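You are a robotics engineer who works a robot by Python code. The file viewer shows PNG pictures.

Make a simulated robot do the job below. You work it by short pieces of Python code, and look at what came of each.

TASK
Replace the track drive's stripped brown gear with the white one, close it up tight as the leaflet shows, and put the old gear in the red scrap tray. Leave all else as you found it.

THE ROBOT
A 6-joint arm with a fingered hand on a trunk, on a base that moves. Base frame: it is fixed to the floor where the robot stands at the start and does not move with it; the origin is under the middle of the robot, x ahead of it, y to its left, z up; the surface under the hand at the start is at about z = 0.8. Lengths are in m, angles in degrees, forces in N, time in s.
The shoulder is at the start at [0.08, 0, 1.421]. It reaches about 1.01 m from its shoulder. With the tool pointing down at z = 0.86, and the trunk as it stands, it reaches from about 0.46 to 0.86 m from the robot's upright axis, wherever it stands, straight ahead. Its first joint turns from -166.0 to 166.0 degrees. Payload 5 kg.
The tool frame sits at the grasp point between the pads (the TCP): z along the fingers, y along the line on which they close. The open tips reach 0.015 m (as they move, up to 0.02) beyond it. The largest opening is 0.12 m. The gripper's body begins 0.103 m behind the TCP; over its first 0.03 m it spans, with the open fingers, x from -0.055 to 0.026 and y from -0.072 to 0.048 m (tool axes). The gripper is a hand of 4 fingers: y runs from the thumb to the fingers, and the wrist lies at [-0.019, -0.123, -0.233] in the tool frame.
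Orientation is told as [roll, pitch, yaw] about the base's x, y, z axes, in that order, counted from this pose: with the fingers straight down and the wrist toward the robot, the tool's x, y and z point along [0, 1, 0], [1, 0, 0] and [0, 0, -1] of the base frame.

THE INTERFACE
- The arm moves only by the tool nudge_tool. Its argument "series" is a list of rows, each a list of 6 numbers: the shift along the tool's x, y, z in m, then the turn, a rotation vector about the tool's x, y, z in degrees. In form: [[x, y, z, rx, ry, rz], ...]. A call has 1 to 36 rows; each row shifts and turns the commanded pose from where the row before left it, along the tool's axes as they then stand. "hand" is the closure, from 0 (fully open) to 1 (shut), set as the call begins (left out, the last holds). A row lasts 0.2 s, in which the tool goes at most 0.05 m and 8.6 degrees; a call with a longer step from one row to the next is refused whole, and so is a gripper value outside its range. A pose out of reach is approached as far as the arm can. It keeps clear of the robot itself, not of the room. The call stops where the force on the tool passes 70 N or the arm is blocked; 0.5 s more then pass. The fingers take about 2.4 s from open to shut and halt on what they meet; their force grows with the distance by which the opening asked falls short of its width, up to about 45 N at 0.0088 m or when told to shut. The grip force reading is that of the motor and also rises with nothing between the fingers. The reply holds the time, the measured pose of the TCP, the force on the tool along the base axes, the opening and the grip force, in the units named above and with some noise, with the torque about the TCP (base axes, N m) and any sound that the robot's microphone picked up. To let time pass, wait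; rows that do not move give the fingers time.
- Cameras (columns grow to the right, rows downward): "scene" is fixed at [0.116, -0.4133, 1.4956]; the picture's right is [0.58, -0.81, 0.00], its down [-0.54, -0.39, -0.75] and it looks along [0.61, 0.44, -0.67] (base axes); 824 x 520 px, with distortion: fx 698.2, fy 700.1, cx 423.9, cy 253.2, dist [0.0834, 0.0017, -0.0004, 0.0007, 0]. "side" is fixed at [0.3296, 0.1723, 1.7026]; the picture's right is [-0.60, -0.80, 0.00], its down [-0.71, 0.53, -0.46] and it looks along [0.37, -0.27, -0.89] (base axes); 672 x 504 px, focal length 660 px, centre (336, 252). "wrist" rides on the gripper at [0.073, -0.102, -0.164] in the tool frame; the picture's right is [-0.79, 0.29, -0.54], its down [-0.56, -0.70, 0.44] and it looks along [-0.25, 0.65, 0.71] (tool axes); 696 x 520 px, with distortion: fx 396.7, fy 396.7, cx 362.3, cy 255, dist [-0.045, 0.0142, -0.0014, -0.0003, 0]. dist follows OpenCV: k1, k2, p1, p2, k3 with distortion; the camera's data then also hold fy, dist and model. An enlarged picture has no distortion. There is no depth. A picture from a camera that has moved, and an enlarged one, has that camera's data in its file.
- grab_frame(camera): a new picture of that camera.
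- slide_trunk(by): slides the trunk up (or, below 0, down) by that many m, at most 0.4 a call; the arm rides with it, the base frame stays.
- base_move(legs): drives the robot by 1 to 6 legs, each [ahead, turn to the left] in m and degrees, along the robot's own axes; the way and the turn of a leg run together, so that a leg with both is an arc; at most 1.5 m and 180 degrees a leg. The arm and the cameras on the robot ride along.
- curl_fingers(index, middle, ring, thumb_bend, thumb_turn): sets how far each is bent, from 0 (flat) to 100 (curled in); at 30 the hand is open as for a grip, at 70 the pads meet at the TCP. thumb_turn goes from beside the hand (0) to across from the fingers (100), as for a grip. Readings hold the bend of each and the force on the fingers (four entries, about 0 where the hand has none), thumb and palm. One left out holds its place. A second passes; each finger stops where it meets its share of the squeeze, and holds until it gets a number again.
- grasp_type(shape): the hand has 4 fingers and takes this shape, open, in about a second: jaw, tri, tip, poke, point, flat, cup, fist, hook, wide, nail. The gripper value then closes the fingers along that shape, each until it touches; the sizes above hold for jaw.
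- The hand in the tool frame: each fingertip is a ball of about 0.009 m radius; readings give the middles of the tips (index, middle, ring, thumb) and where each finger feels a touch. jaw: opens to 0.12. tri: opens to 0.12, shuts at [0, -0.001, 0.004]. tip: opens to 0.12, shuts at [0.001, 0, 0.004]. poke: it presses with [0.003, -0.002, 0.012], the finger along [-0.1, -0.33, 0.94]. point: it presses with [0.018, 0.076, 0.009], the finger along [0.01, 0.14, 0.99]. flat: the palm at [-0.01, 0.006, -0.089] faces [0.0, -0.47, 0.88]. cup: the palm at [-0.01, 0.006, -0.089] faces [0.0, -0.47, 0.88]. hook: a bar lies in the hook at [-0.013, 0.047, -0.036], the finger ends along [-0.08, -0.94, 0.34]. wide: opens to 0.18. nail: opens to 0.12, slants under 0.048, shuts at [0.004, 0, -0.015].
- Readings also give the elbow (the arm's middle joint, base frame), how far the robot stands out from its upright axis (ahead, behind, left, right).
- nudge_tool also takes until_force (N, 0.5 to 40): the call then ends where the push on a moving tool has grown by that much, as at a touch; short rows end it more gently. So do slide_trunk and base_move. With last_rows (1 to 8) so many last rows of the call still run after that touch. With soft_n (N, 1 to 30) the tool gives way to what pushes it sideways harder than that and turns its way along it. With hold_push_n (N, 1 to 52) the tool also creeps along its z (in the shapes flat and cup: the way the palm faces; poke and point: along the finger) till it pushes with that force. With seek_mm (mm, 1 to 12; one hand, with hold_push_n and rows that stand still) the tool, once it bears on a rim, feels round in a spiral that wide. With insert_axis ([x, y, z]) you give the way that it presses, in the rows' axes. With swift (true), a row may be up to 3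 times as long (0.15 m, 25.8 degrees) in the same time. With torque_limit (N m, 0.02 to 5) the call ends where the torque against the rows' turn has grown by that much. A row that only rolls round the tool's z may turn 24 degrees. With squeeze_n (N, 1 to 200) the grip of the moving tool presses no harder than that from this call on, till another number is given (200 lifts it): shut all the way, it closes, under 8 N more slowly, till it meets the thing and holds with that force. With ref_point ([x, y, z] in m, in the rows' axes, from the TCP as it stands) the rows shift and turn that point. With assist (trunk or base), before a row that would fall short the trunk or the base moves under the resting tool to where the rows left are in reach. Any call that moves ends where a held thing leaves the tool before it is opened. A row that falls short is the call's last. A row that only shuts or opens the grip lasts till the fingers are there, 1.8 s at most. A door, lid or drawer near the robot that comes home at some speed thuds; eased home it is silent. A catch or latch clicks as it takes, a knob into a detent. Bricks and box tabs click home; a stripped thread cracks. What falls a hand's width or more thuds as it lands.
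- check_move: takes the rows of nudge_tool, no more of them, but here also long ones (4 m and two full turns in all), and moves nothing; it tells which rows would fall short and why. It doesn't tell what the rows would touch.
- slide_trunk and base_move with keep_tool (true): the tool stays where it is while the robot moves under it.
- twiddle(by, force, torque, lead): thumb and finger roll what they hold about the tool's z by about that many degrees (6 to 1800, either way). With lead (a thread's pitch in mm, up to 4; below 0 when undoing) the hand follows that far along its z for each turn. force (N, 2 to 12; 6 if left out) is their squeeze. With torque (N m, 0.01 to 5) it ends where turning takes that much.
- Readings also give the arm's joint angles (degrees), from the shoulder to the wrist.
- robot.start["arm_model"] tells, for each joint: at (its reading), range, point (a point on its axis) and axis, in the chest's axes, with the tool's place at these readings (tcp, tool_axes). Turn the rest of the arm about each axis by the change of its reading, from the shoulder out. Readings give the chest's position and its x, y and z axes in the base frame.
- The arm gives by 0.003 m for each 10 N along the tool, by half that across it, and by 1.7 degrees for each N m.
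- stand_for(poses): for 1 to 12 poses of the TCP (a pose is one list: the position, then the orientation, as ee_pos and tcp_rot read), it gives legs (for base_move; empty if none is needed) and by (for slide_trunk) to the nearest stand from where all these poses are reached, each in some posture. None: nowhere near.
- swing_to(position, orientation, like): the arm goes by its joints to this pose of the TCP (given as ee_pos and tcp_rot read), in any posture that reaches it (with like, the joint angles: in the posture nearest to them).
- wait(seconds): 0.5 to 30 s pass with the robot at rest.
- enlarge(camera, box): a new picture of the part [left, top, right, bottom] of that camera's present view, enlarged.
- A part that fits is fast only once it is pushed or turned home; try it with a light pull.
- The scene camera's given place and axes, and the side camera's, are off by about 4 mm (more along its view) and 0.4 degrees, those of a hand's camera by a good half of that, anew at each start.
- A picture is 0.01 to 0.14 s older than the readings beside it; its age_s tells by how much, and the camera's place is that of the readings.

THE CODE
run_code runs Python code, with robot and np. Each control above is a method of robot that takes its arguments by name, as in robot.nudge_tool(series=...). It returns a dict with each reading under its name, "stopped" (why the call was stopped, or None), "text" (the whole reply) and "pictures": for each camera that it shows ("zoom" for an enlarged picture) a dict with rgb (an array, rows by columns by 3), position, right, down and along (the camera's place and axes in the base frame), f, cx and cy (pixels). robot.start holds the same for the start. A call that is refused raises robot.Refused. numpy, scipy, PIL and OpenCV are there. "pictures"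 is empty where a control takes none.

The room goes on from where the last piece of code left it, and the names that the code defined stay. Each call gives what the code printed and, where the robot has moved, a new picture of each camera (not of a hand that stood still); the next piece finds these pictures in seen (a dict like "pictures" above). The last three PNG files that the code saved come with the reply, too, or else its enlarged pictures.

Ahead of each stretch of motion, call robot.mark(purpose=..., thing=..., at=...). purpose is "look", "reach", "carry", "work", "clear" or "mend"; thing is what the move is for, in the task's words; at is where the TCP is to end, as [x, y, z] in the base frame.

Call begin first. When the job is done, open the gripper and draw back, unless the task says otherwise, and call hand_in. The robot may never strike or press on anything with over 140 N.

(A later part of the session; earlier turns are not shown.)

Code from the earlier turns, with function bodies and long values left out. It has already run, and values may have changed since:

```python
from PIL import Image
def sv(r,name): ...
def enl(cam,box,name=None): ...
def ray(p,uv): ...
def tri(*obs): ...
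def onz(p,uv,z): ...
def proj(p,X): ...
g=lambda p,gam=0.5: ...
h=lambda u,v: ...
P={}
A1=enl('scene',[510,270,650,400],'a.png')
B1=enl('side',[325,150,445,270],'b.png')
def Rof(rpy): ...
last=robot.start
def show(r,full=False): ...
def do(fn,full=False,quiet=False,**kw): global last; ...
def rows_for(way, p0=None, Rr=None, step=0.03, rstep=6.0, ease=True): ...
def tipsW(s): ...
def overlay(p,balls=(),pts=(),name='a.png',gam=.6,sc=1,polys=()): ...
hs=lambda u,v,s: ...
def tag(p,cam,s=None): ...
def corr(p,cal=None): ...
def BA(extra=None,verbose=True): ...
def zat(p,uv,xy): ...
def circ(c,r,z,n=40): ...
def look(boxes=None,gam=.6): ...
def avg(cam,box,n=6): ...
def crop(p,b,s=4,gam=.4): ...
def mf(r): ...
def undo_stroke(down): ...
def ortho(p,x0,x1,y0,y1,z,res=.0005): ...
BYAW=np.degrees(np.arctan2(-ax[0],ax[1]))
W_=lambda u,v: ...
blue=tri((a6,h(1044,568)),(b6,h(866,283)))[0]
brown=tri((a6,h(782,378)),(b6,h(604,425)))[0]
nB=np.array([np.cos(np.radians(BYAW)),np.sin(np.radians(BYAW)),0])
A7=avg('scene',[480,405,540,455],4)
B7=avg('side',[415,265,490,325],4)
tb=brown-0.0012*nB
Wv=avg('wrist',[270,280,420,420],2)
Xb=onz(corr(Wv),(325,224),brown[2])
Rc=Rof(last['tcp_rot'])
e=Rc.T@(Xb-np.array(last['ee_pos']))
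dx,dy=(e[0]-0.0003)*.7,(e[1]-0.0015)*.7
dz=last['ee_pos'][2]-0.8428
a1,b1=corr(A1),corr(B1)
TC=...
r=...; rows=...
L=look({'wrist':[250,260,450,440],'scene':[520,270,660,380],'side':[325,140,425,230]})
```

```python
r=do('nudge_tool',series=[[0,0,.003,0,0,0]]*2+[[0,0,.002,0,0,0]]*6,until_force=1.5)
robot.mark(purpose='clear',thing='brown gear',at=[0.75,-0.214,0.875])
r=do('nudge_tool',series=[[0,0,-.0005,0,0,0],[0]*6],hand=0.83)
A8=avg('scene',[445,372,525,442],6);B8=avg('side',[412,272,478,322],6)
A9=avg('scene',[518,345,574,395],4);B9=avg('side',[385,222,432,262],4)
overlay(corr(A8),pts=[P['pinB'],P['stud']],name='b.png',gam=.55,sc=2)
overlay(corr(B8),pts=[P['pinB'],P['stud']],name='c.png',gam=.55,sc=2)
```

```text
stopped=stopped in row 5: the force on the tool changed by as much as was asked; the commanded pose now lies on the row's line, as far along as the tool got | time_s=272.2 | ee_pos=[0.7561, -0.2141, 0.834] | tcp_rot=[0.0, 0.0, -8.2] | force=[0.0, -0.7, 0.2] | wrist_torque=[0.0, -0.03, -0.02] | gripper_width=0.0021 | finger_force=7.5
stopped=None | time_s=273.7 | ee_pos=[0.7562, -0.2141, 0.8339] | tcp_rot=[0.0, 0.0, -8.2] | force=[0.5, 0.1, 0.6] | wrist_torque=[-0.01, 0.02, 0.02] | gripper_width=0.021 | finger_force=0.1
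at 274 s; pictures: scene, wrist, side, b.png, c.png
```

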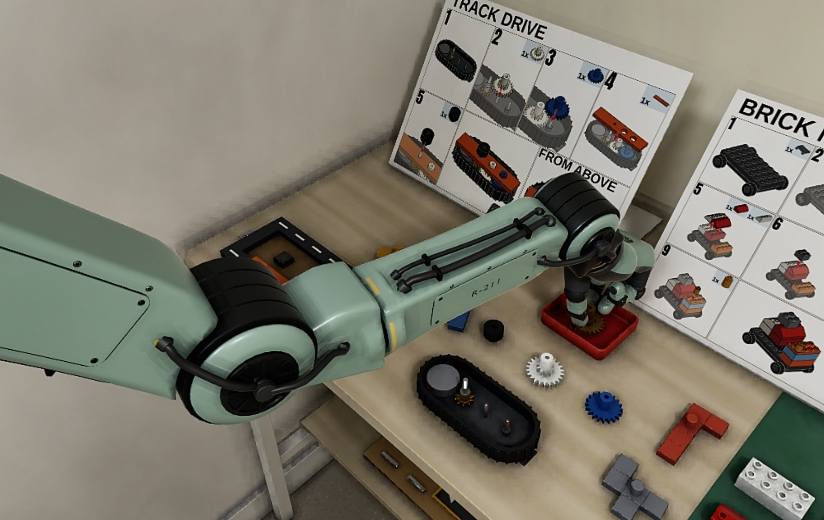

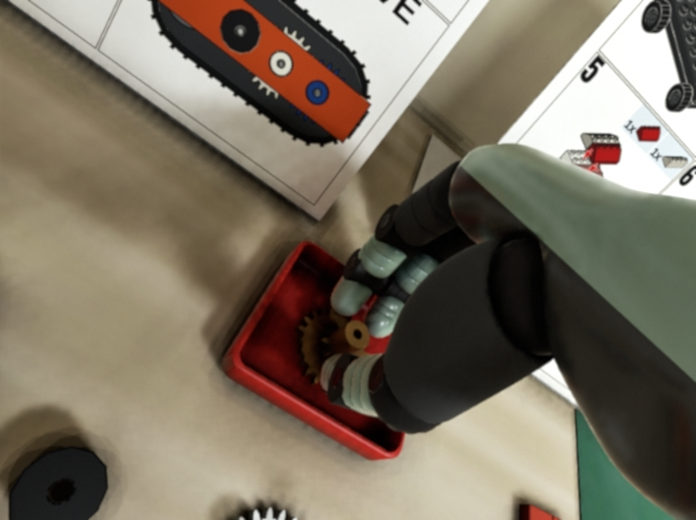

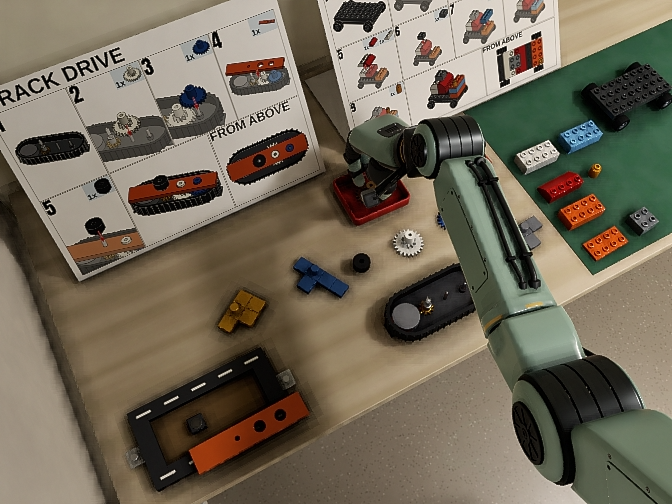

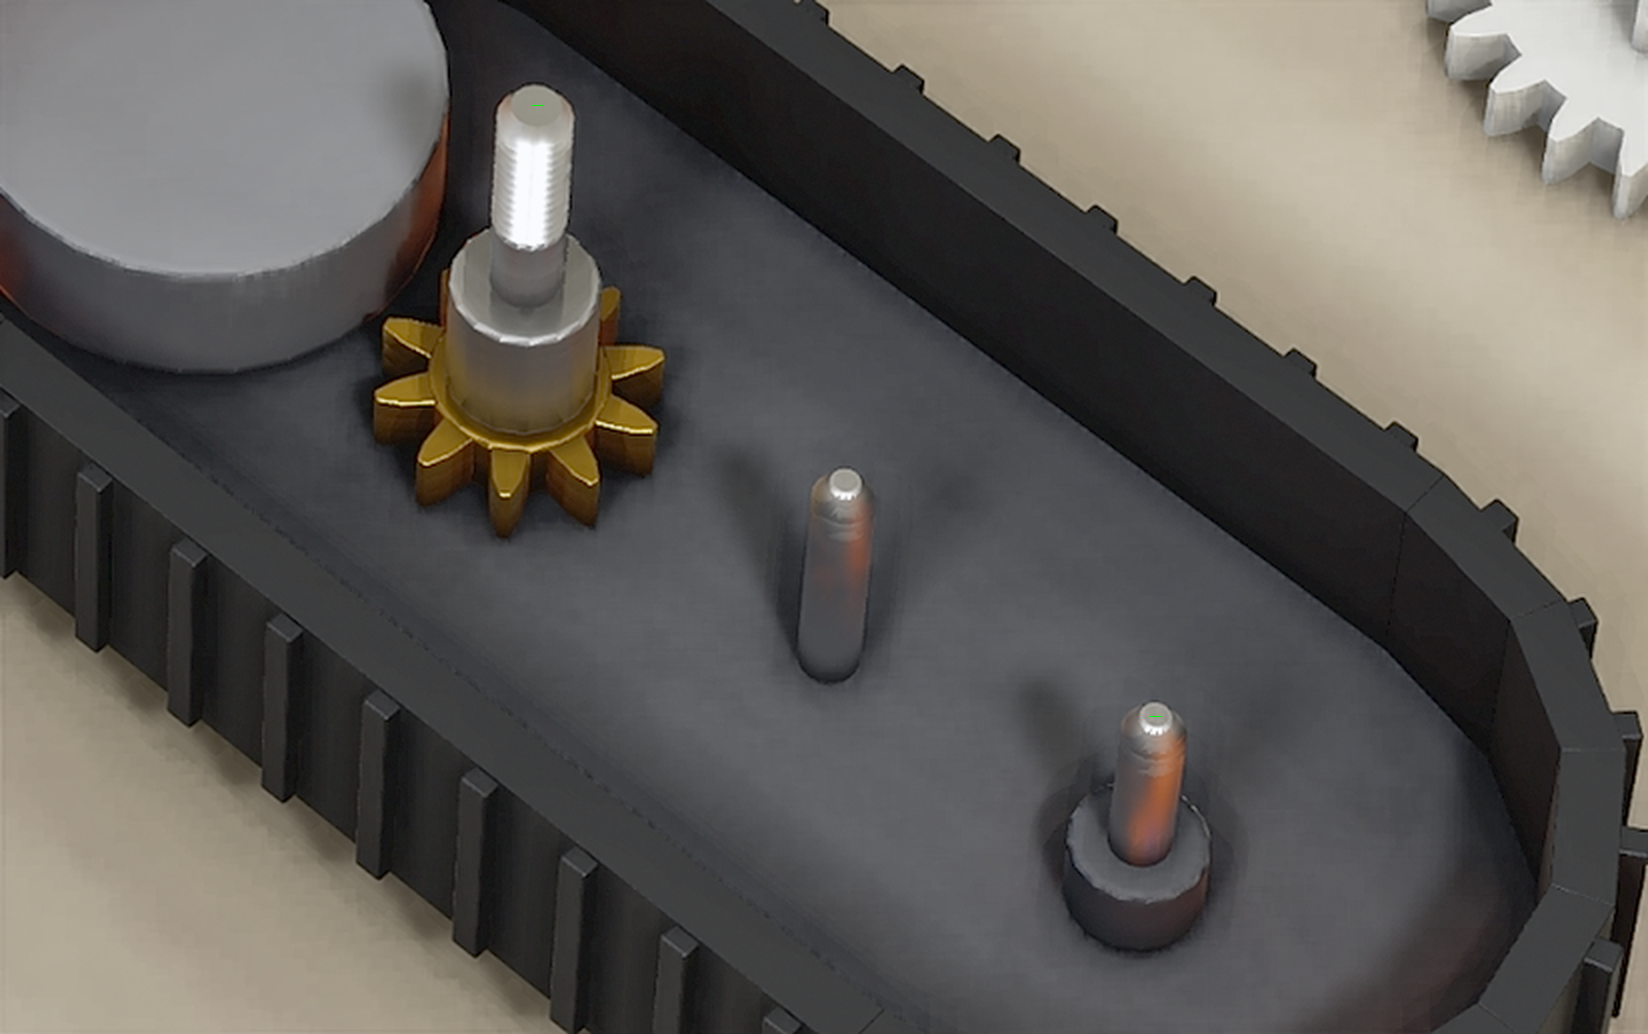

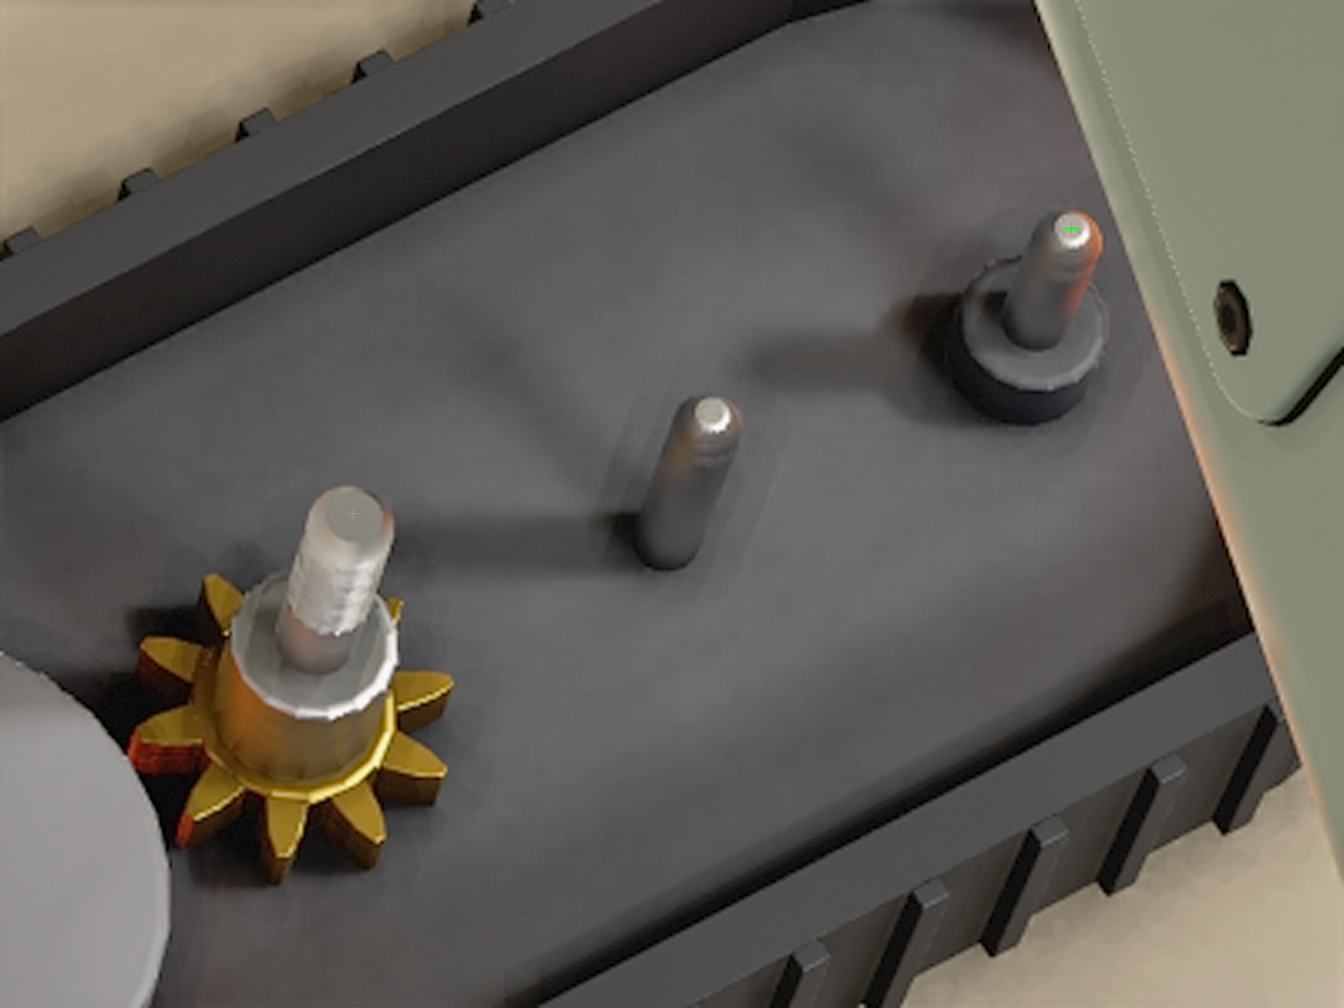

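```python
a8,b8,a9,b9=corr(A8),corr(B8),corr(A9),corr(B9)
P['pinW']=tri((a8,h(844,483)),(b8,h(711,413)))[0];P['pinB']=tri((a8,h(1155,717)),(b8,h(1071,229)))[0]
print(P['pinW'],P['pinB'],P['stud'],np.linalg.norm((P['pinW']-P['stud'])[:2]),np.linalg.norm(P['pinW']-P['pinB']))
print('pin foot',tri((a8,h(829,657)),(b8,h(666,541))))
print('pinion tooth',tri((a8,h(656,431)),(b8,h(452,680))),tri((a8,h(595,484)),(b8,h(445,772))))
def phase(p,uvs,z,c=None,N=None):
    X=np.array([onz(p,uv,z)[:2] for uv in uvs])
    if c is None:
        A=np.c_[2*X,np.ones(len(X))];s=np.linalg.lstsq(A,(X**2).sum(1),rcond=None)[0];c=s[:2]
    d=X-c[:2];ang=np.degrees(np.arctan2(d[:,1],d[:,0]));print('c',c,'r',np.linalg.norm(d,axis=1).mean(),'ang',np.round(np.sort(ang),1))
    if N:
        m=np.exp(1j*np.radians(ang)*N).mean();print('N',N,'phase',np.degrees(np.angle(m))/N,abs(m));return np.degrees(np.angle(m))/N
phP=phase(a8,[h(*u) for u in [(388,320),(377,398),(421,463),(506,497),(595,484),(656,431),(662,350),(613,288)]],.8205,N=11)
phase(b8,[h(*u) for u in [(452,680),(445,772),(383,840),(285,856),(190,818),(137,738),(143,642),(210,577)]],.8205,N=11)
print('dir stud->pinW',np.degrees(np.arctan2(*(P['pinW']-P['stud'])[[1,0]])),np.degrees(np.arctan2(*(P['pinB']-P['pinW'])[[1,0]])))
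def topview(p,c,z,R=.03,res=.0001): return ortho(p,c[0]-R,c[0]+R,c[1]-R,c[1]+R,z,res)
W=P['white']
im=np.concatenate([np.concatenate([topview(p,W,z)[:600,:600] for p in (a9,b9)],1) for z in (.8065,.8135)],0)
Image.fromarray(im.astype(np.uint8)).save('a.png')
```

```text
[ 0.5459 -0.1865  0.837 ] [ 0.5415 -0.2167  0.8369] [ 0.5506 -0.1544  0.8542] 0.032436593648824785 0.03056090680300475
pin foot (array([ 0.5458, -0.1865,  0.8144]), [4.462865855708052e-05, 4.462865855694599e-05])
pinion tooth (array([ 0.5476, -0.1658,  0.8222]), [0.003136714587718255, 0.0031367145877184786]) (array([ 0.5438, -0.1627,  0.817 ]), [0.0032141518951132493, 0.003214151895113178])
c [ 0.5501 -0.1546] r 0.011657531395106141 ang [-152.1 -116.3  -80.7  -41.3   -6.    97.8  136.1  171.3]
N 11 phase 11.39836457549199 0.1179275551770139
c [ 0.5503 -0.1541] r 0.011615449471827556 ang [-151.9 -115.9   -8.5   27.7   65.1  100.4  136.7  172.7]
N 11 phase 4.7816107880285115 0.22532295491970986
dir stud->pinW -98.3729104193676 -98.20013838070805
at 274 s; pictures: a.png
```

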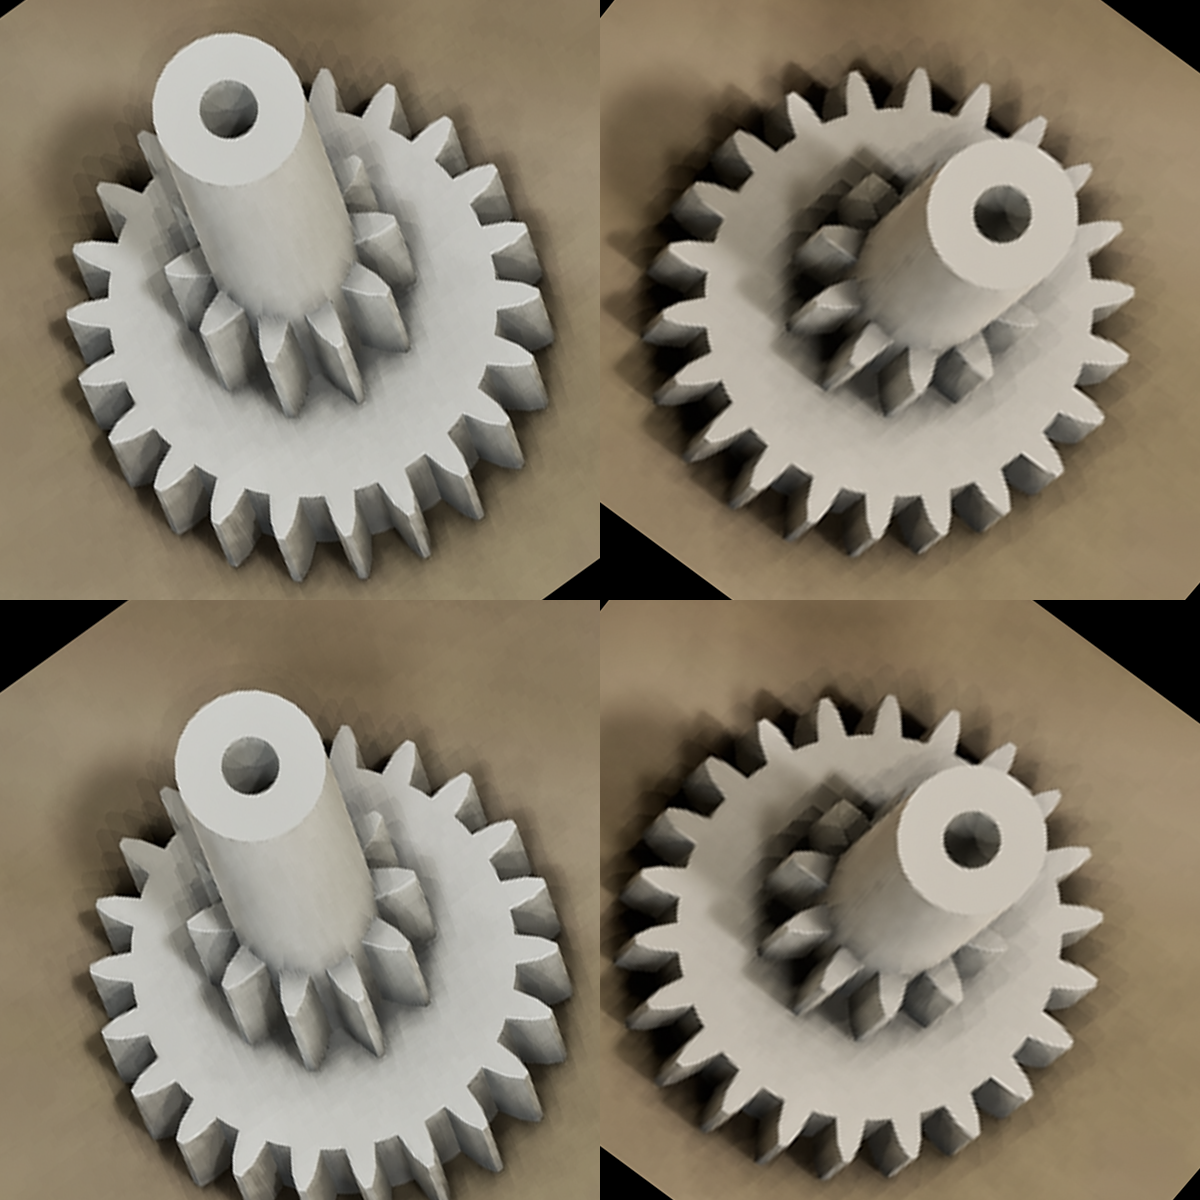

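```python
W=tri((a9,proj(a9,P['white'])),(b9,proj(b9,P['white'])))[0]
# hub top from the rectified views above
def unortho(u,v,c,z,R=.03,res=.0001): return np.array([c[0]+R-v*res,c[1]+R-u*res,z])
W=tri((a9,proj(a9,unortho(229,109,P['white'],.8065))),(b9,proj(b9,unortho(1002-600,213,P['white'],.8065))))[0];print(W)
WY=-13.3;nW=np.array([np.cos(np.radians(WY)),np.sin(np.radians(WY)),0])
tb=W-0.0013*nW
robot.mark(purpose='reach',thing='white gear',at=[float(tb[0]),float(tb[1]),0.828])
rows=rows_for([([0.7562,-0.2141,0.858],[0,0,BYAW],.012),([0.74,-0.213,0.874],[0,0,-9],.023),([0.67,tb[1],0.872],[0,0,WY],.036),([tb[0],tb[1],0.860],[0,0,WY],.012),([tb[0],tb[1],0.85],[0,0,WY],.005)])
r=do('nudge_tool',series=rows,full=True)
Wv=avg('wrist',[270,280,420,420],2)
overlay(corr(Wv),pts=[W],name='a.png',gam=.9)
```

```text
[ 0.6531 -0.2071  0.8299]
stopped=None | time_s=276.1 | ee_pos=[0.6506, -0.2069, 0.8508] | tcp_rot=[0.1, 0.4, -13.4] | force=[-0.1, 0.1, 0.2] | wrist_torque=[0.02, -0.02, 0.03] | gripper_width=0.0213 | finger_force=0.0
time_s: 276.1
ee_pos: [0.6506, -0.2069, 0.8508]
tcp_rot: [0.1, 0.4, -13.4]
force: [-0.1, 0.1, 0.2]
wrist_torque: [0.02, -0.02, 0.03]
gripper_width: 0.0213
finger_force: 0.0
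shape: tri
bend: [63.0, 63.0, 95.0, 63.0, 100.0]
finger forces: [0.0, 0.0, 0.0, 0.0, 0.1, 0.1]
fingertips: [[0.0115, 0.0199, 0.0047], [-0.0117, 0.0191, 0.0049], [-0.0326, -0.0087, -0.0656], [0.0001, -0.0196, 0.0032]]
joint angles: [24.0, 16.1, 0.0, 87.9, 7.0, -68.0, -11.1]
elbow: [0.2167, -0.0619, 1.0393]
joints allow a turn about the tool's z of: [130.0, -100.0]
trunk travel left (down, up): [-0.7, 0.14]
robot x, y, heading: [0.0018, 0.001, -0.0]
stands out: [0.715, 0.296, 0.338, 0.338]
chest position: [0.0, -0.0011, 1.4199]
chest axes: [[1.0, 0.0, -0.0002], [0.0, 1.0, 0.0002], [0.0002, -0.0002, 1.0]]
at 276 s; pictures: scene, wrist, side, a.png
```

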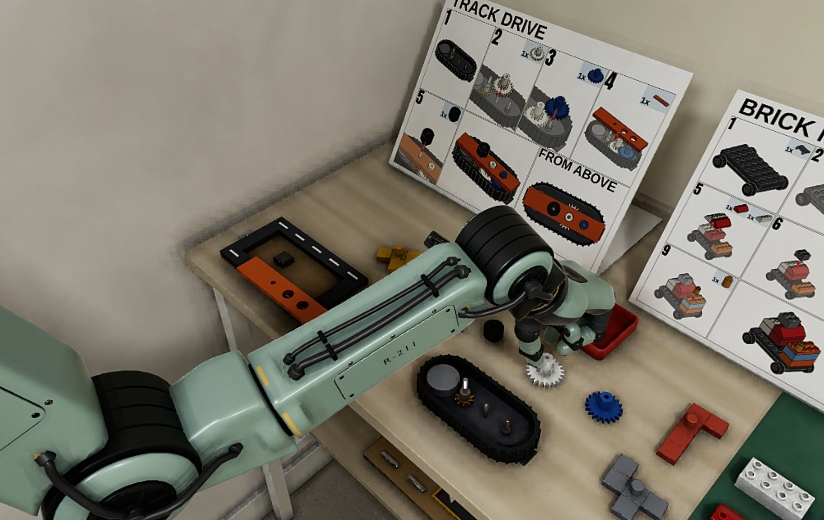

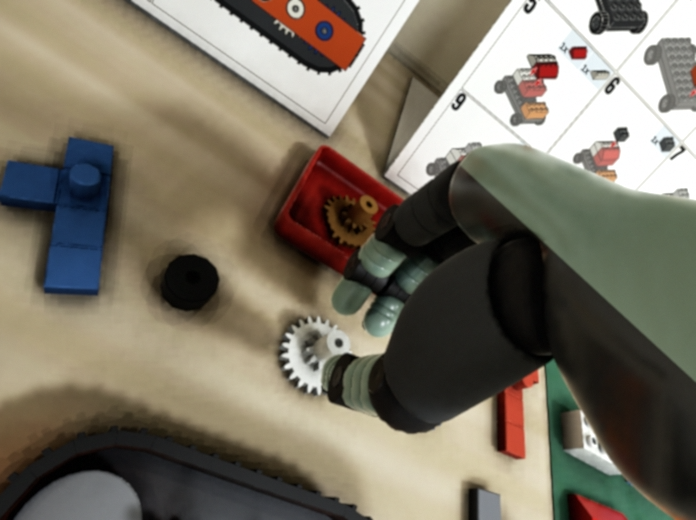

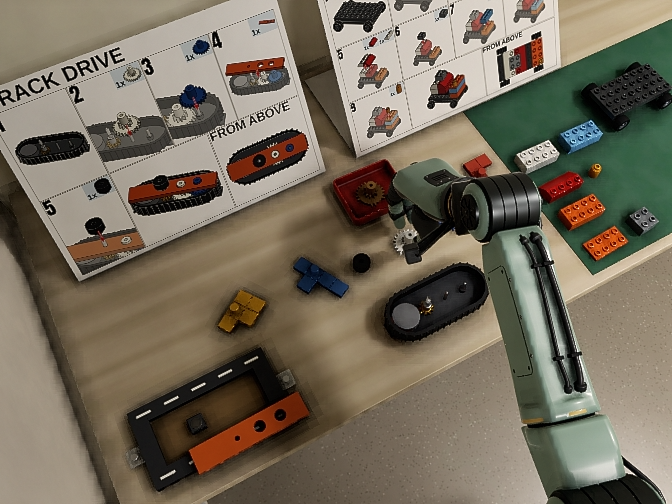

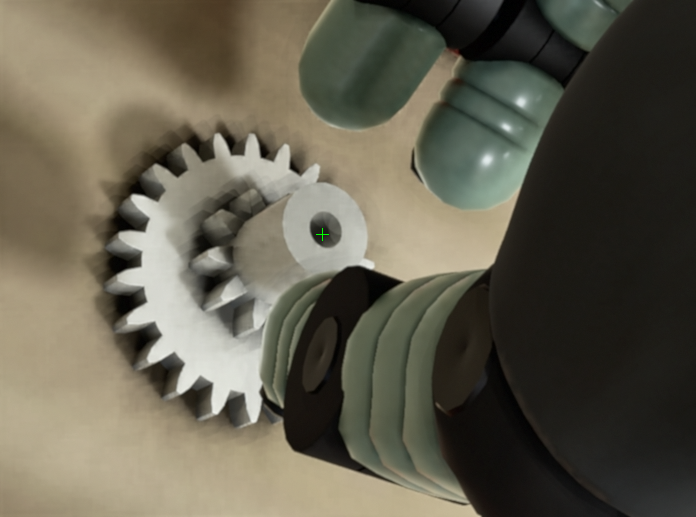

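```python
Xb=onz(corr(Wv),(325,229),W[2]);Rc=Rof(last['tcp_rot']);e=Rc.T@(Xb-np.array(last['ee_pos']));print(Xb,e)
dx,dy=(e[0]-0.0003)*.7,(e[1]-0.0015)*.7;dz=last['ee_pos'][2]-0.8278
rows=[[dx/2,dy/2,dz*.25,0,0,0]]*2+[[0,0,dz*.5/3,0,0,0]]*3
r=do('nudge_tool',series=[[float(x) for x in w_] for w_ in rows],until_force=3)
Wv=avg('wrist',[270,280,420,420],2);overlay(corr(Wv),pts=[W],name='d.png',gam=.9)
r=do('nudge_tool',series=[[0]*6]*5,hand=1,squeeze_n=10,full=True)
stWhiteGrip={k:last[k] for k in ['ee_pos','tcp_rot','fingertips']}
L=look({'wrist':[270,280,420,420],'scene':[505,330,595,400],'side':[370,210,450,270]},gam=.9);LW=L
```

```text
[ 0.6541 -0.2074  0.8299] [0.0003 0.0037 0.0209]
stopped=None | time_s=277.5 | ee_pos=[0.652, -0.2074, 0.828] | tcp_rot=[0.1, 0.4, -13.4] | force=[-0.2, -0.1, -0.2] | wrist_torque=[0.0, -0.02, 0.0] | gripper_width=0.0213 | finger_force=0.1
stopped=None | time_s=279.5 | ee_pos=[0.652, -0.2074, 0.8288] | tcp_rot=[0.2, 0.4, -13.3] | force=[0.4, 0.7, 1.6] | wrist_torque=[-0.04, 0.0, -0.01] | gripper_width=0.0045 | finger_force=7.0
time_s: 279.5
ee_pos: [0.652, -0.2074, 0.8288]
tcp_rot: [0.2, 0.4, -13.3]
force: [0.4, 0.7, 1.6]
mean force: [0.11, 0.0, 0.74]
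wrist_torque: [-0.04, 0.0, -0.01]
gripper_width: 0.0045
finger_force: 7.0
shape: tri
bend: [69.0, 69.0, 100.0, 68.0, 100.0]
finger forces: [3.1, 5.0, 0.0, 0.0, 6.0, 0.0]
fingertips: [[0.0113, 0.0116, 0.005], [-0.0112, 0.0094, 0.0057], [-0.0335, -0.007, -0.0751], [0.0001, -0.0135, 0.0031]]
touch: [[0.0069, 0.006, 0.005], [-0.0068, 0.0073, 0.0091], -, [-0.0008, -0.0055, 0.0044]]
joint angles: [23.8, 16.1, 0.0, 84.0, 7.2, -64.1, -11.5]
elbow: [0.2179, -0.0618, 1.0415]
joints allow a turn about the tool's z of: [120.0, -90.0]
trunk travel left (down, up): [-0.7, 0.14]
robot x, y, heading: [0.0018, 0.001, -0.0]
stands out: [0.71, 0.296, 0.338, 0.338]
chest position: [-0.0004, -0.0009, 1.4199]
chest axes: [[1.0, 0.0, 0.0001], [0.0, 1.0, 0.0], [-0.0001, 0.0, 1.0]]
at 280 s; pictures: scene, wrist, side, a.png, b.png, c.png
```

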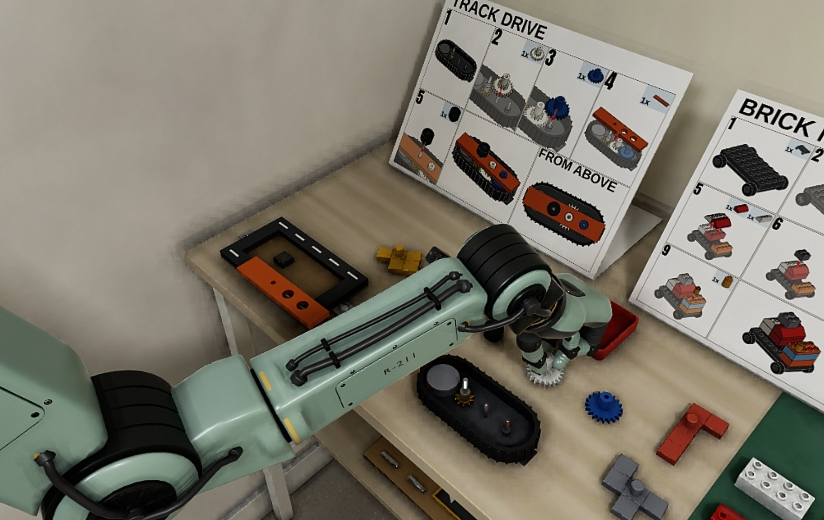

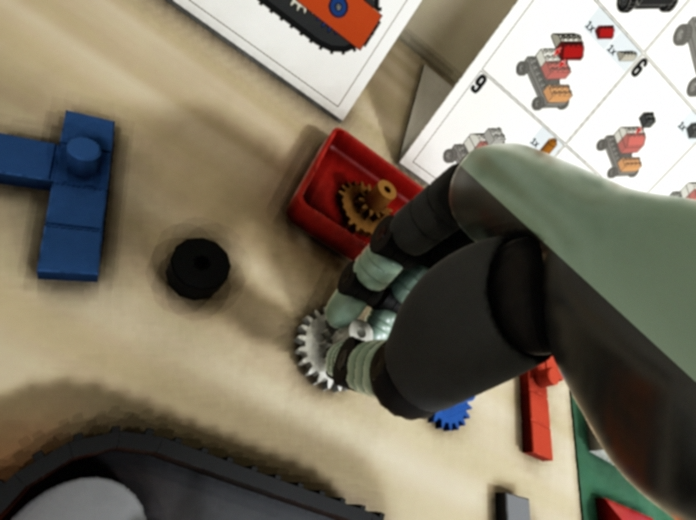

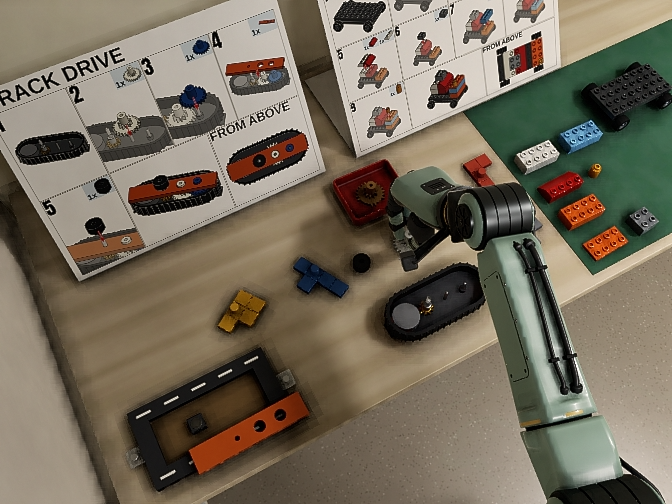

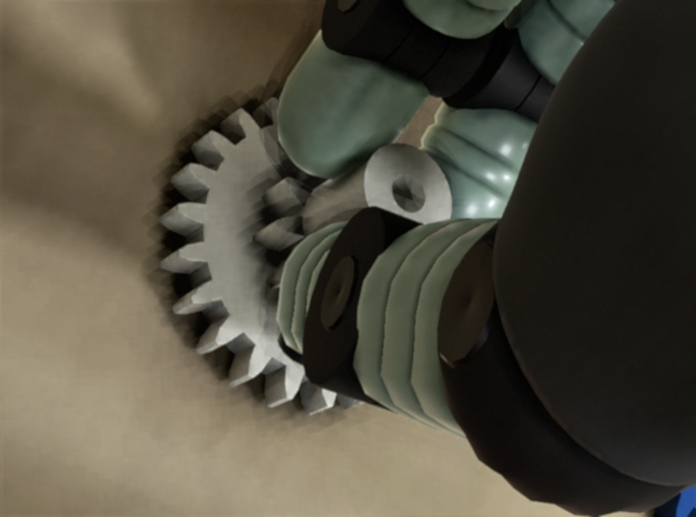

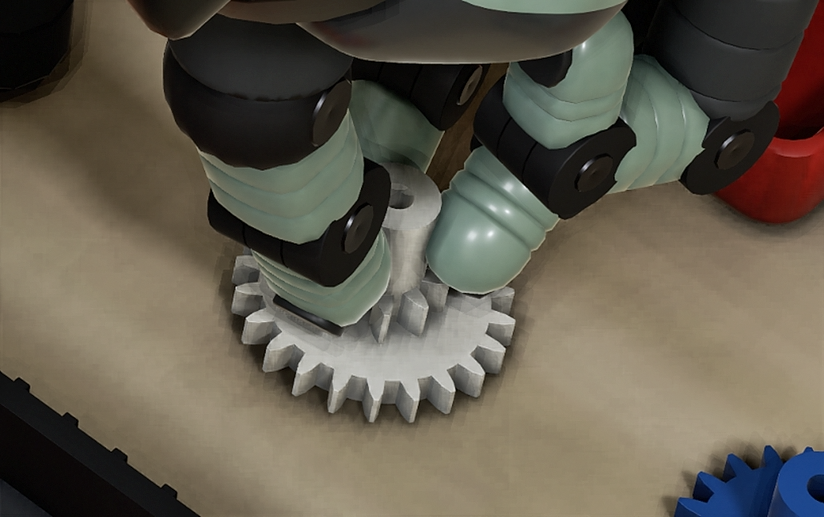

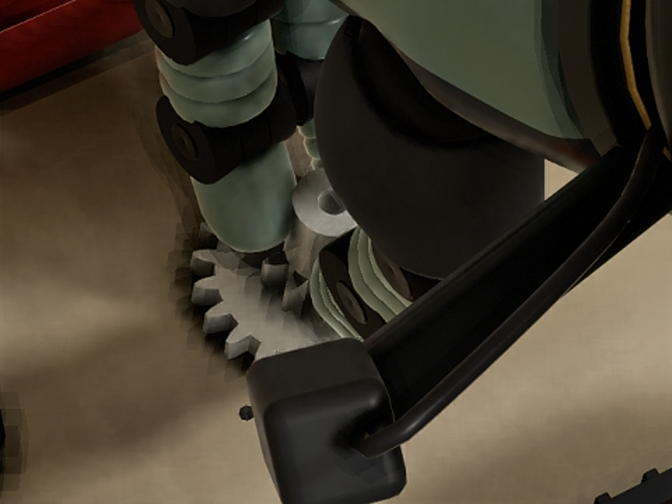

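```python
tb=P['pinW']-0.0018*nB
robot.mark(purpose='carry',thing='white gear',at=[float(tb[0]),float(tb[1]),0.843])
rows=rows_for([([0.652,-0.2074,0.838],[0.2,0.4,WY],.005),([0.650,-0.207,0.862],[0.2,0.4,WY],.013),([0.632,-0.204,0.883],[0.2,0.4,-12],.028),([0.565,-0.191,0.889],[0.2,0.4,-9],.034),([tb[0]+.003,tb[1]-.0005,0.884],[0.2,0.4,BYAW],.011),([tb[0],tb[1],0.8715],[0.2,0.4,BYAW],.005)])
r=do('nudge_tool',series=rows,full=True)
def look3(wb=[280,290,400,405],sb=[455,365,525,435],bb=[418,262,478,312],gam=.7,sc=2,n=3,pts=()):
    out={}
    for cam,box,nm in (('wrist',wb,'a.png'),('scene',sb,'b.png'),('side',bb,'c.png')):
        p=corr(avg(cam,box,n));out[cam]=p;overlay(p,pts=pts,name=nm,gam=gam,sc=sc)
    return out
V=look3()
```

```text
stopped=None | time_s=282.6 | ee_pos=[0.5441, -0.187, 0.8694] | tcp_rot=[0.3, 0.1, -7.8] | force=[-0.2, -0.2, 0.3] | wrist_torque=[0.0, 0.01, 0.03] | gripper_width=0.0044 | finger_force=10.4
time_s: 282.6
ee_pos: [0.5441, -0.187, 0.8694]
tcp_rot: [0.3, 0.1, -7.8]
force: [-0.2, -0.2, 0.3]
wrist_torque: [0.0, 0.01, 0.03]
gripper_width: 0.0044
finger_force: 10.4
shape: tri
bend: [69.0, 70.0, 100.0, 68.0, 100.0]
finger forces: [5.5, 6.8, 0.0, 0.0, 8.4, 0.1]
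fingertips: [[0.0116, 0.0119, 0.0039], [-0.0112, 0.0094, 0.0057], [-0.0321, -0.0047, -0.0779], [0.0001, -0.0135, 0.0031]]
touch: [[0.0056, 0.0061, 0.0047], [-0.0067, 0.0059, 0.005], -, [-0.0011, -0.005, 0.004]]
joint angles: [29.2, 2.8, 0.0, 108.3, 13.2, -76.7, -20.3]
elbow: [0.1325, -0.0275, 1.0152]
joints allow a turn about the tool's z of: [110.0, -90.0]
trunk travel left (down, up): [-0.7, 0.14]
robot x, y, heading: [0.0018, 0.001, -0.0]
stands out: [0.602, 0.296, 0.338, 0.338]
chest position: [-0.0002, -0.0009, 1.4199]
chest axes: [[1.0, 0.0, 0.0], [0.0, 1.0, 0.0], [0.0, 0.0, 1.0]]
at 283 s; pictures: scene, wrist, side, a.png, b.png, c.png
```

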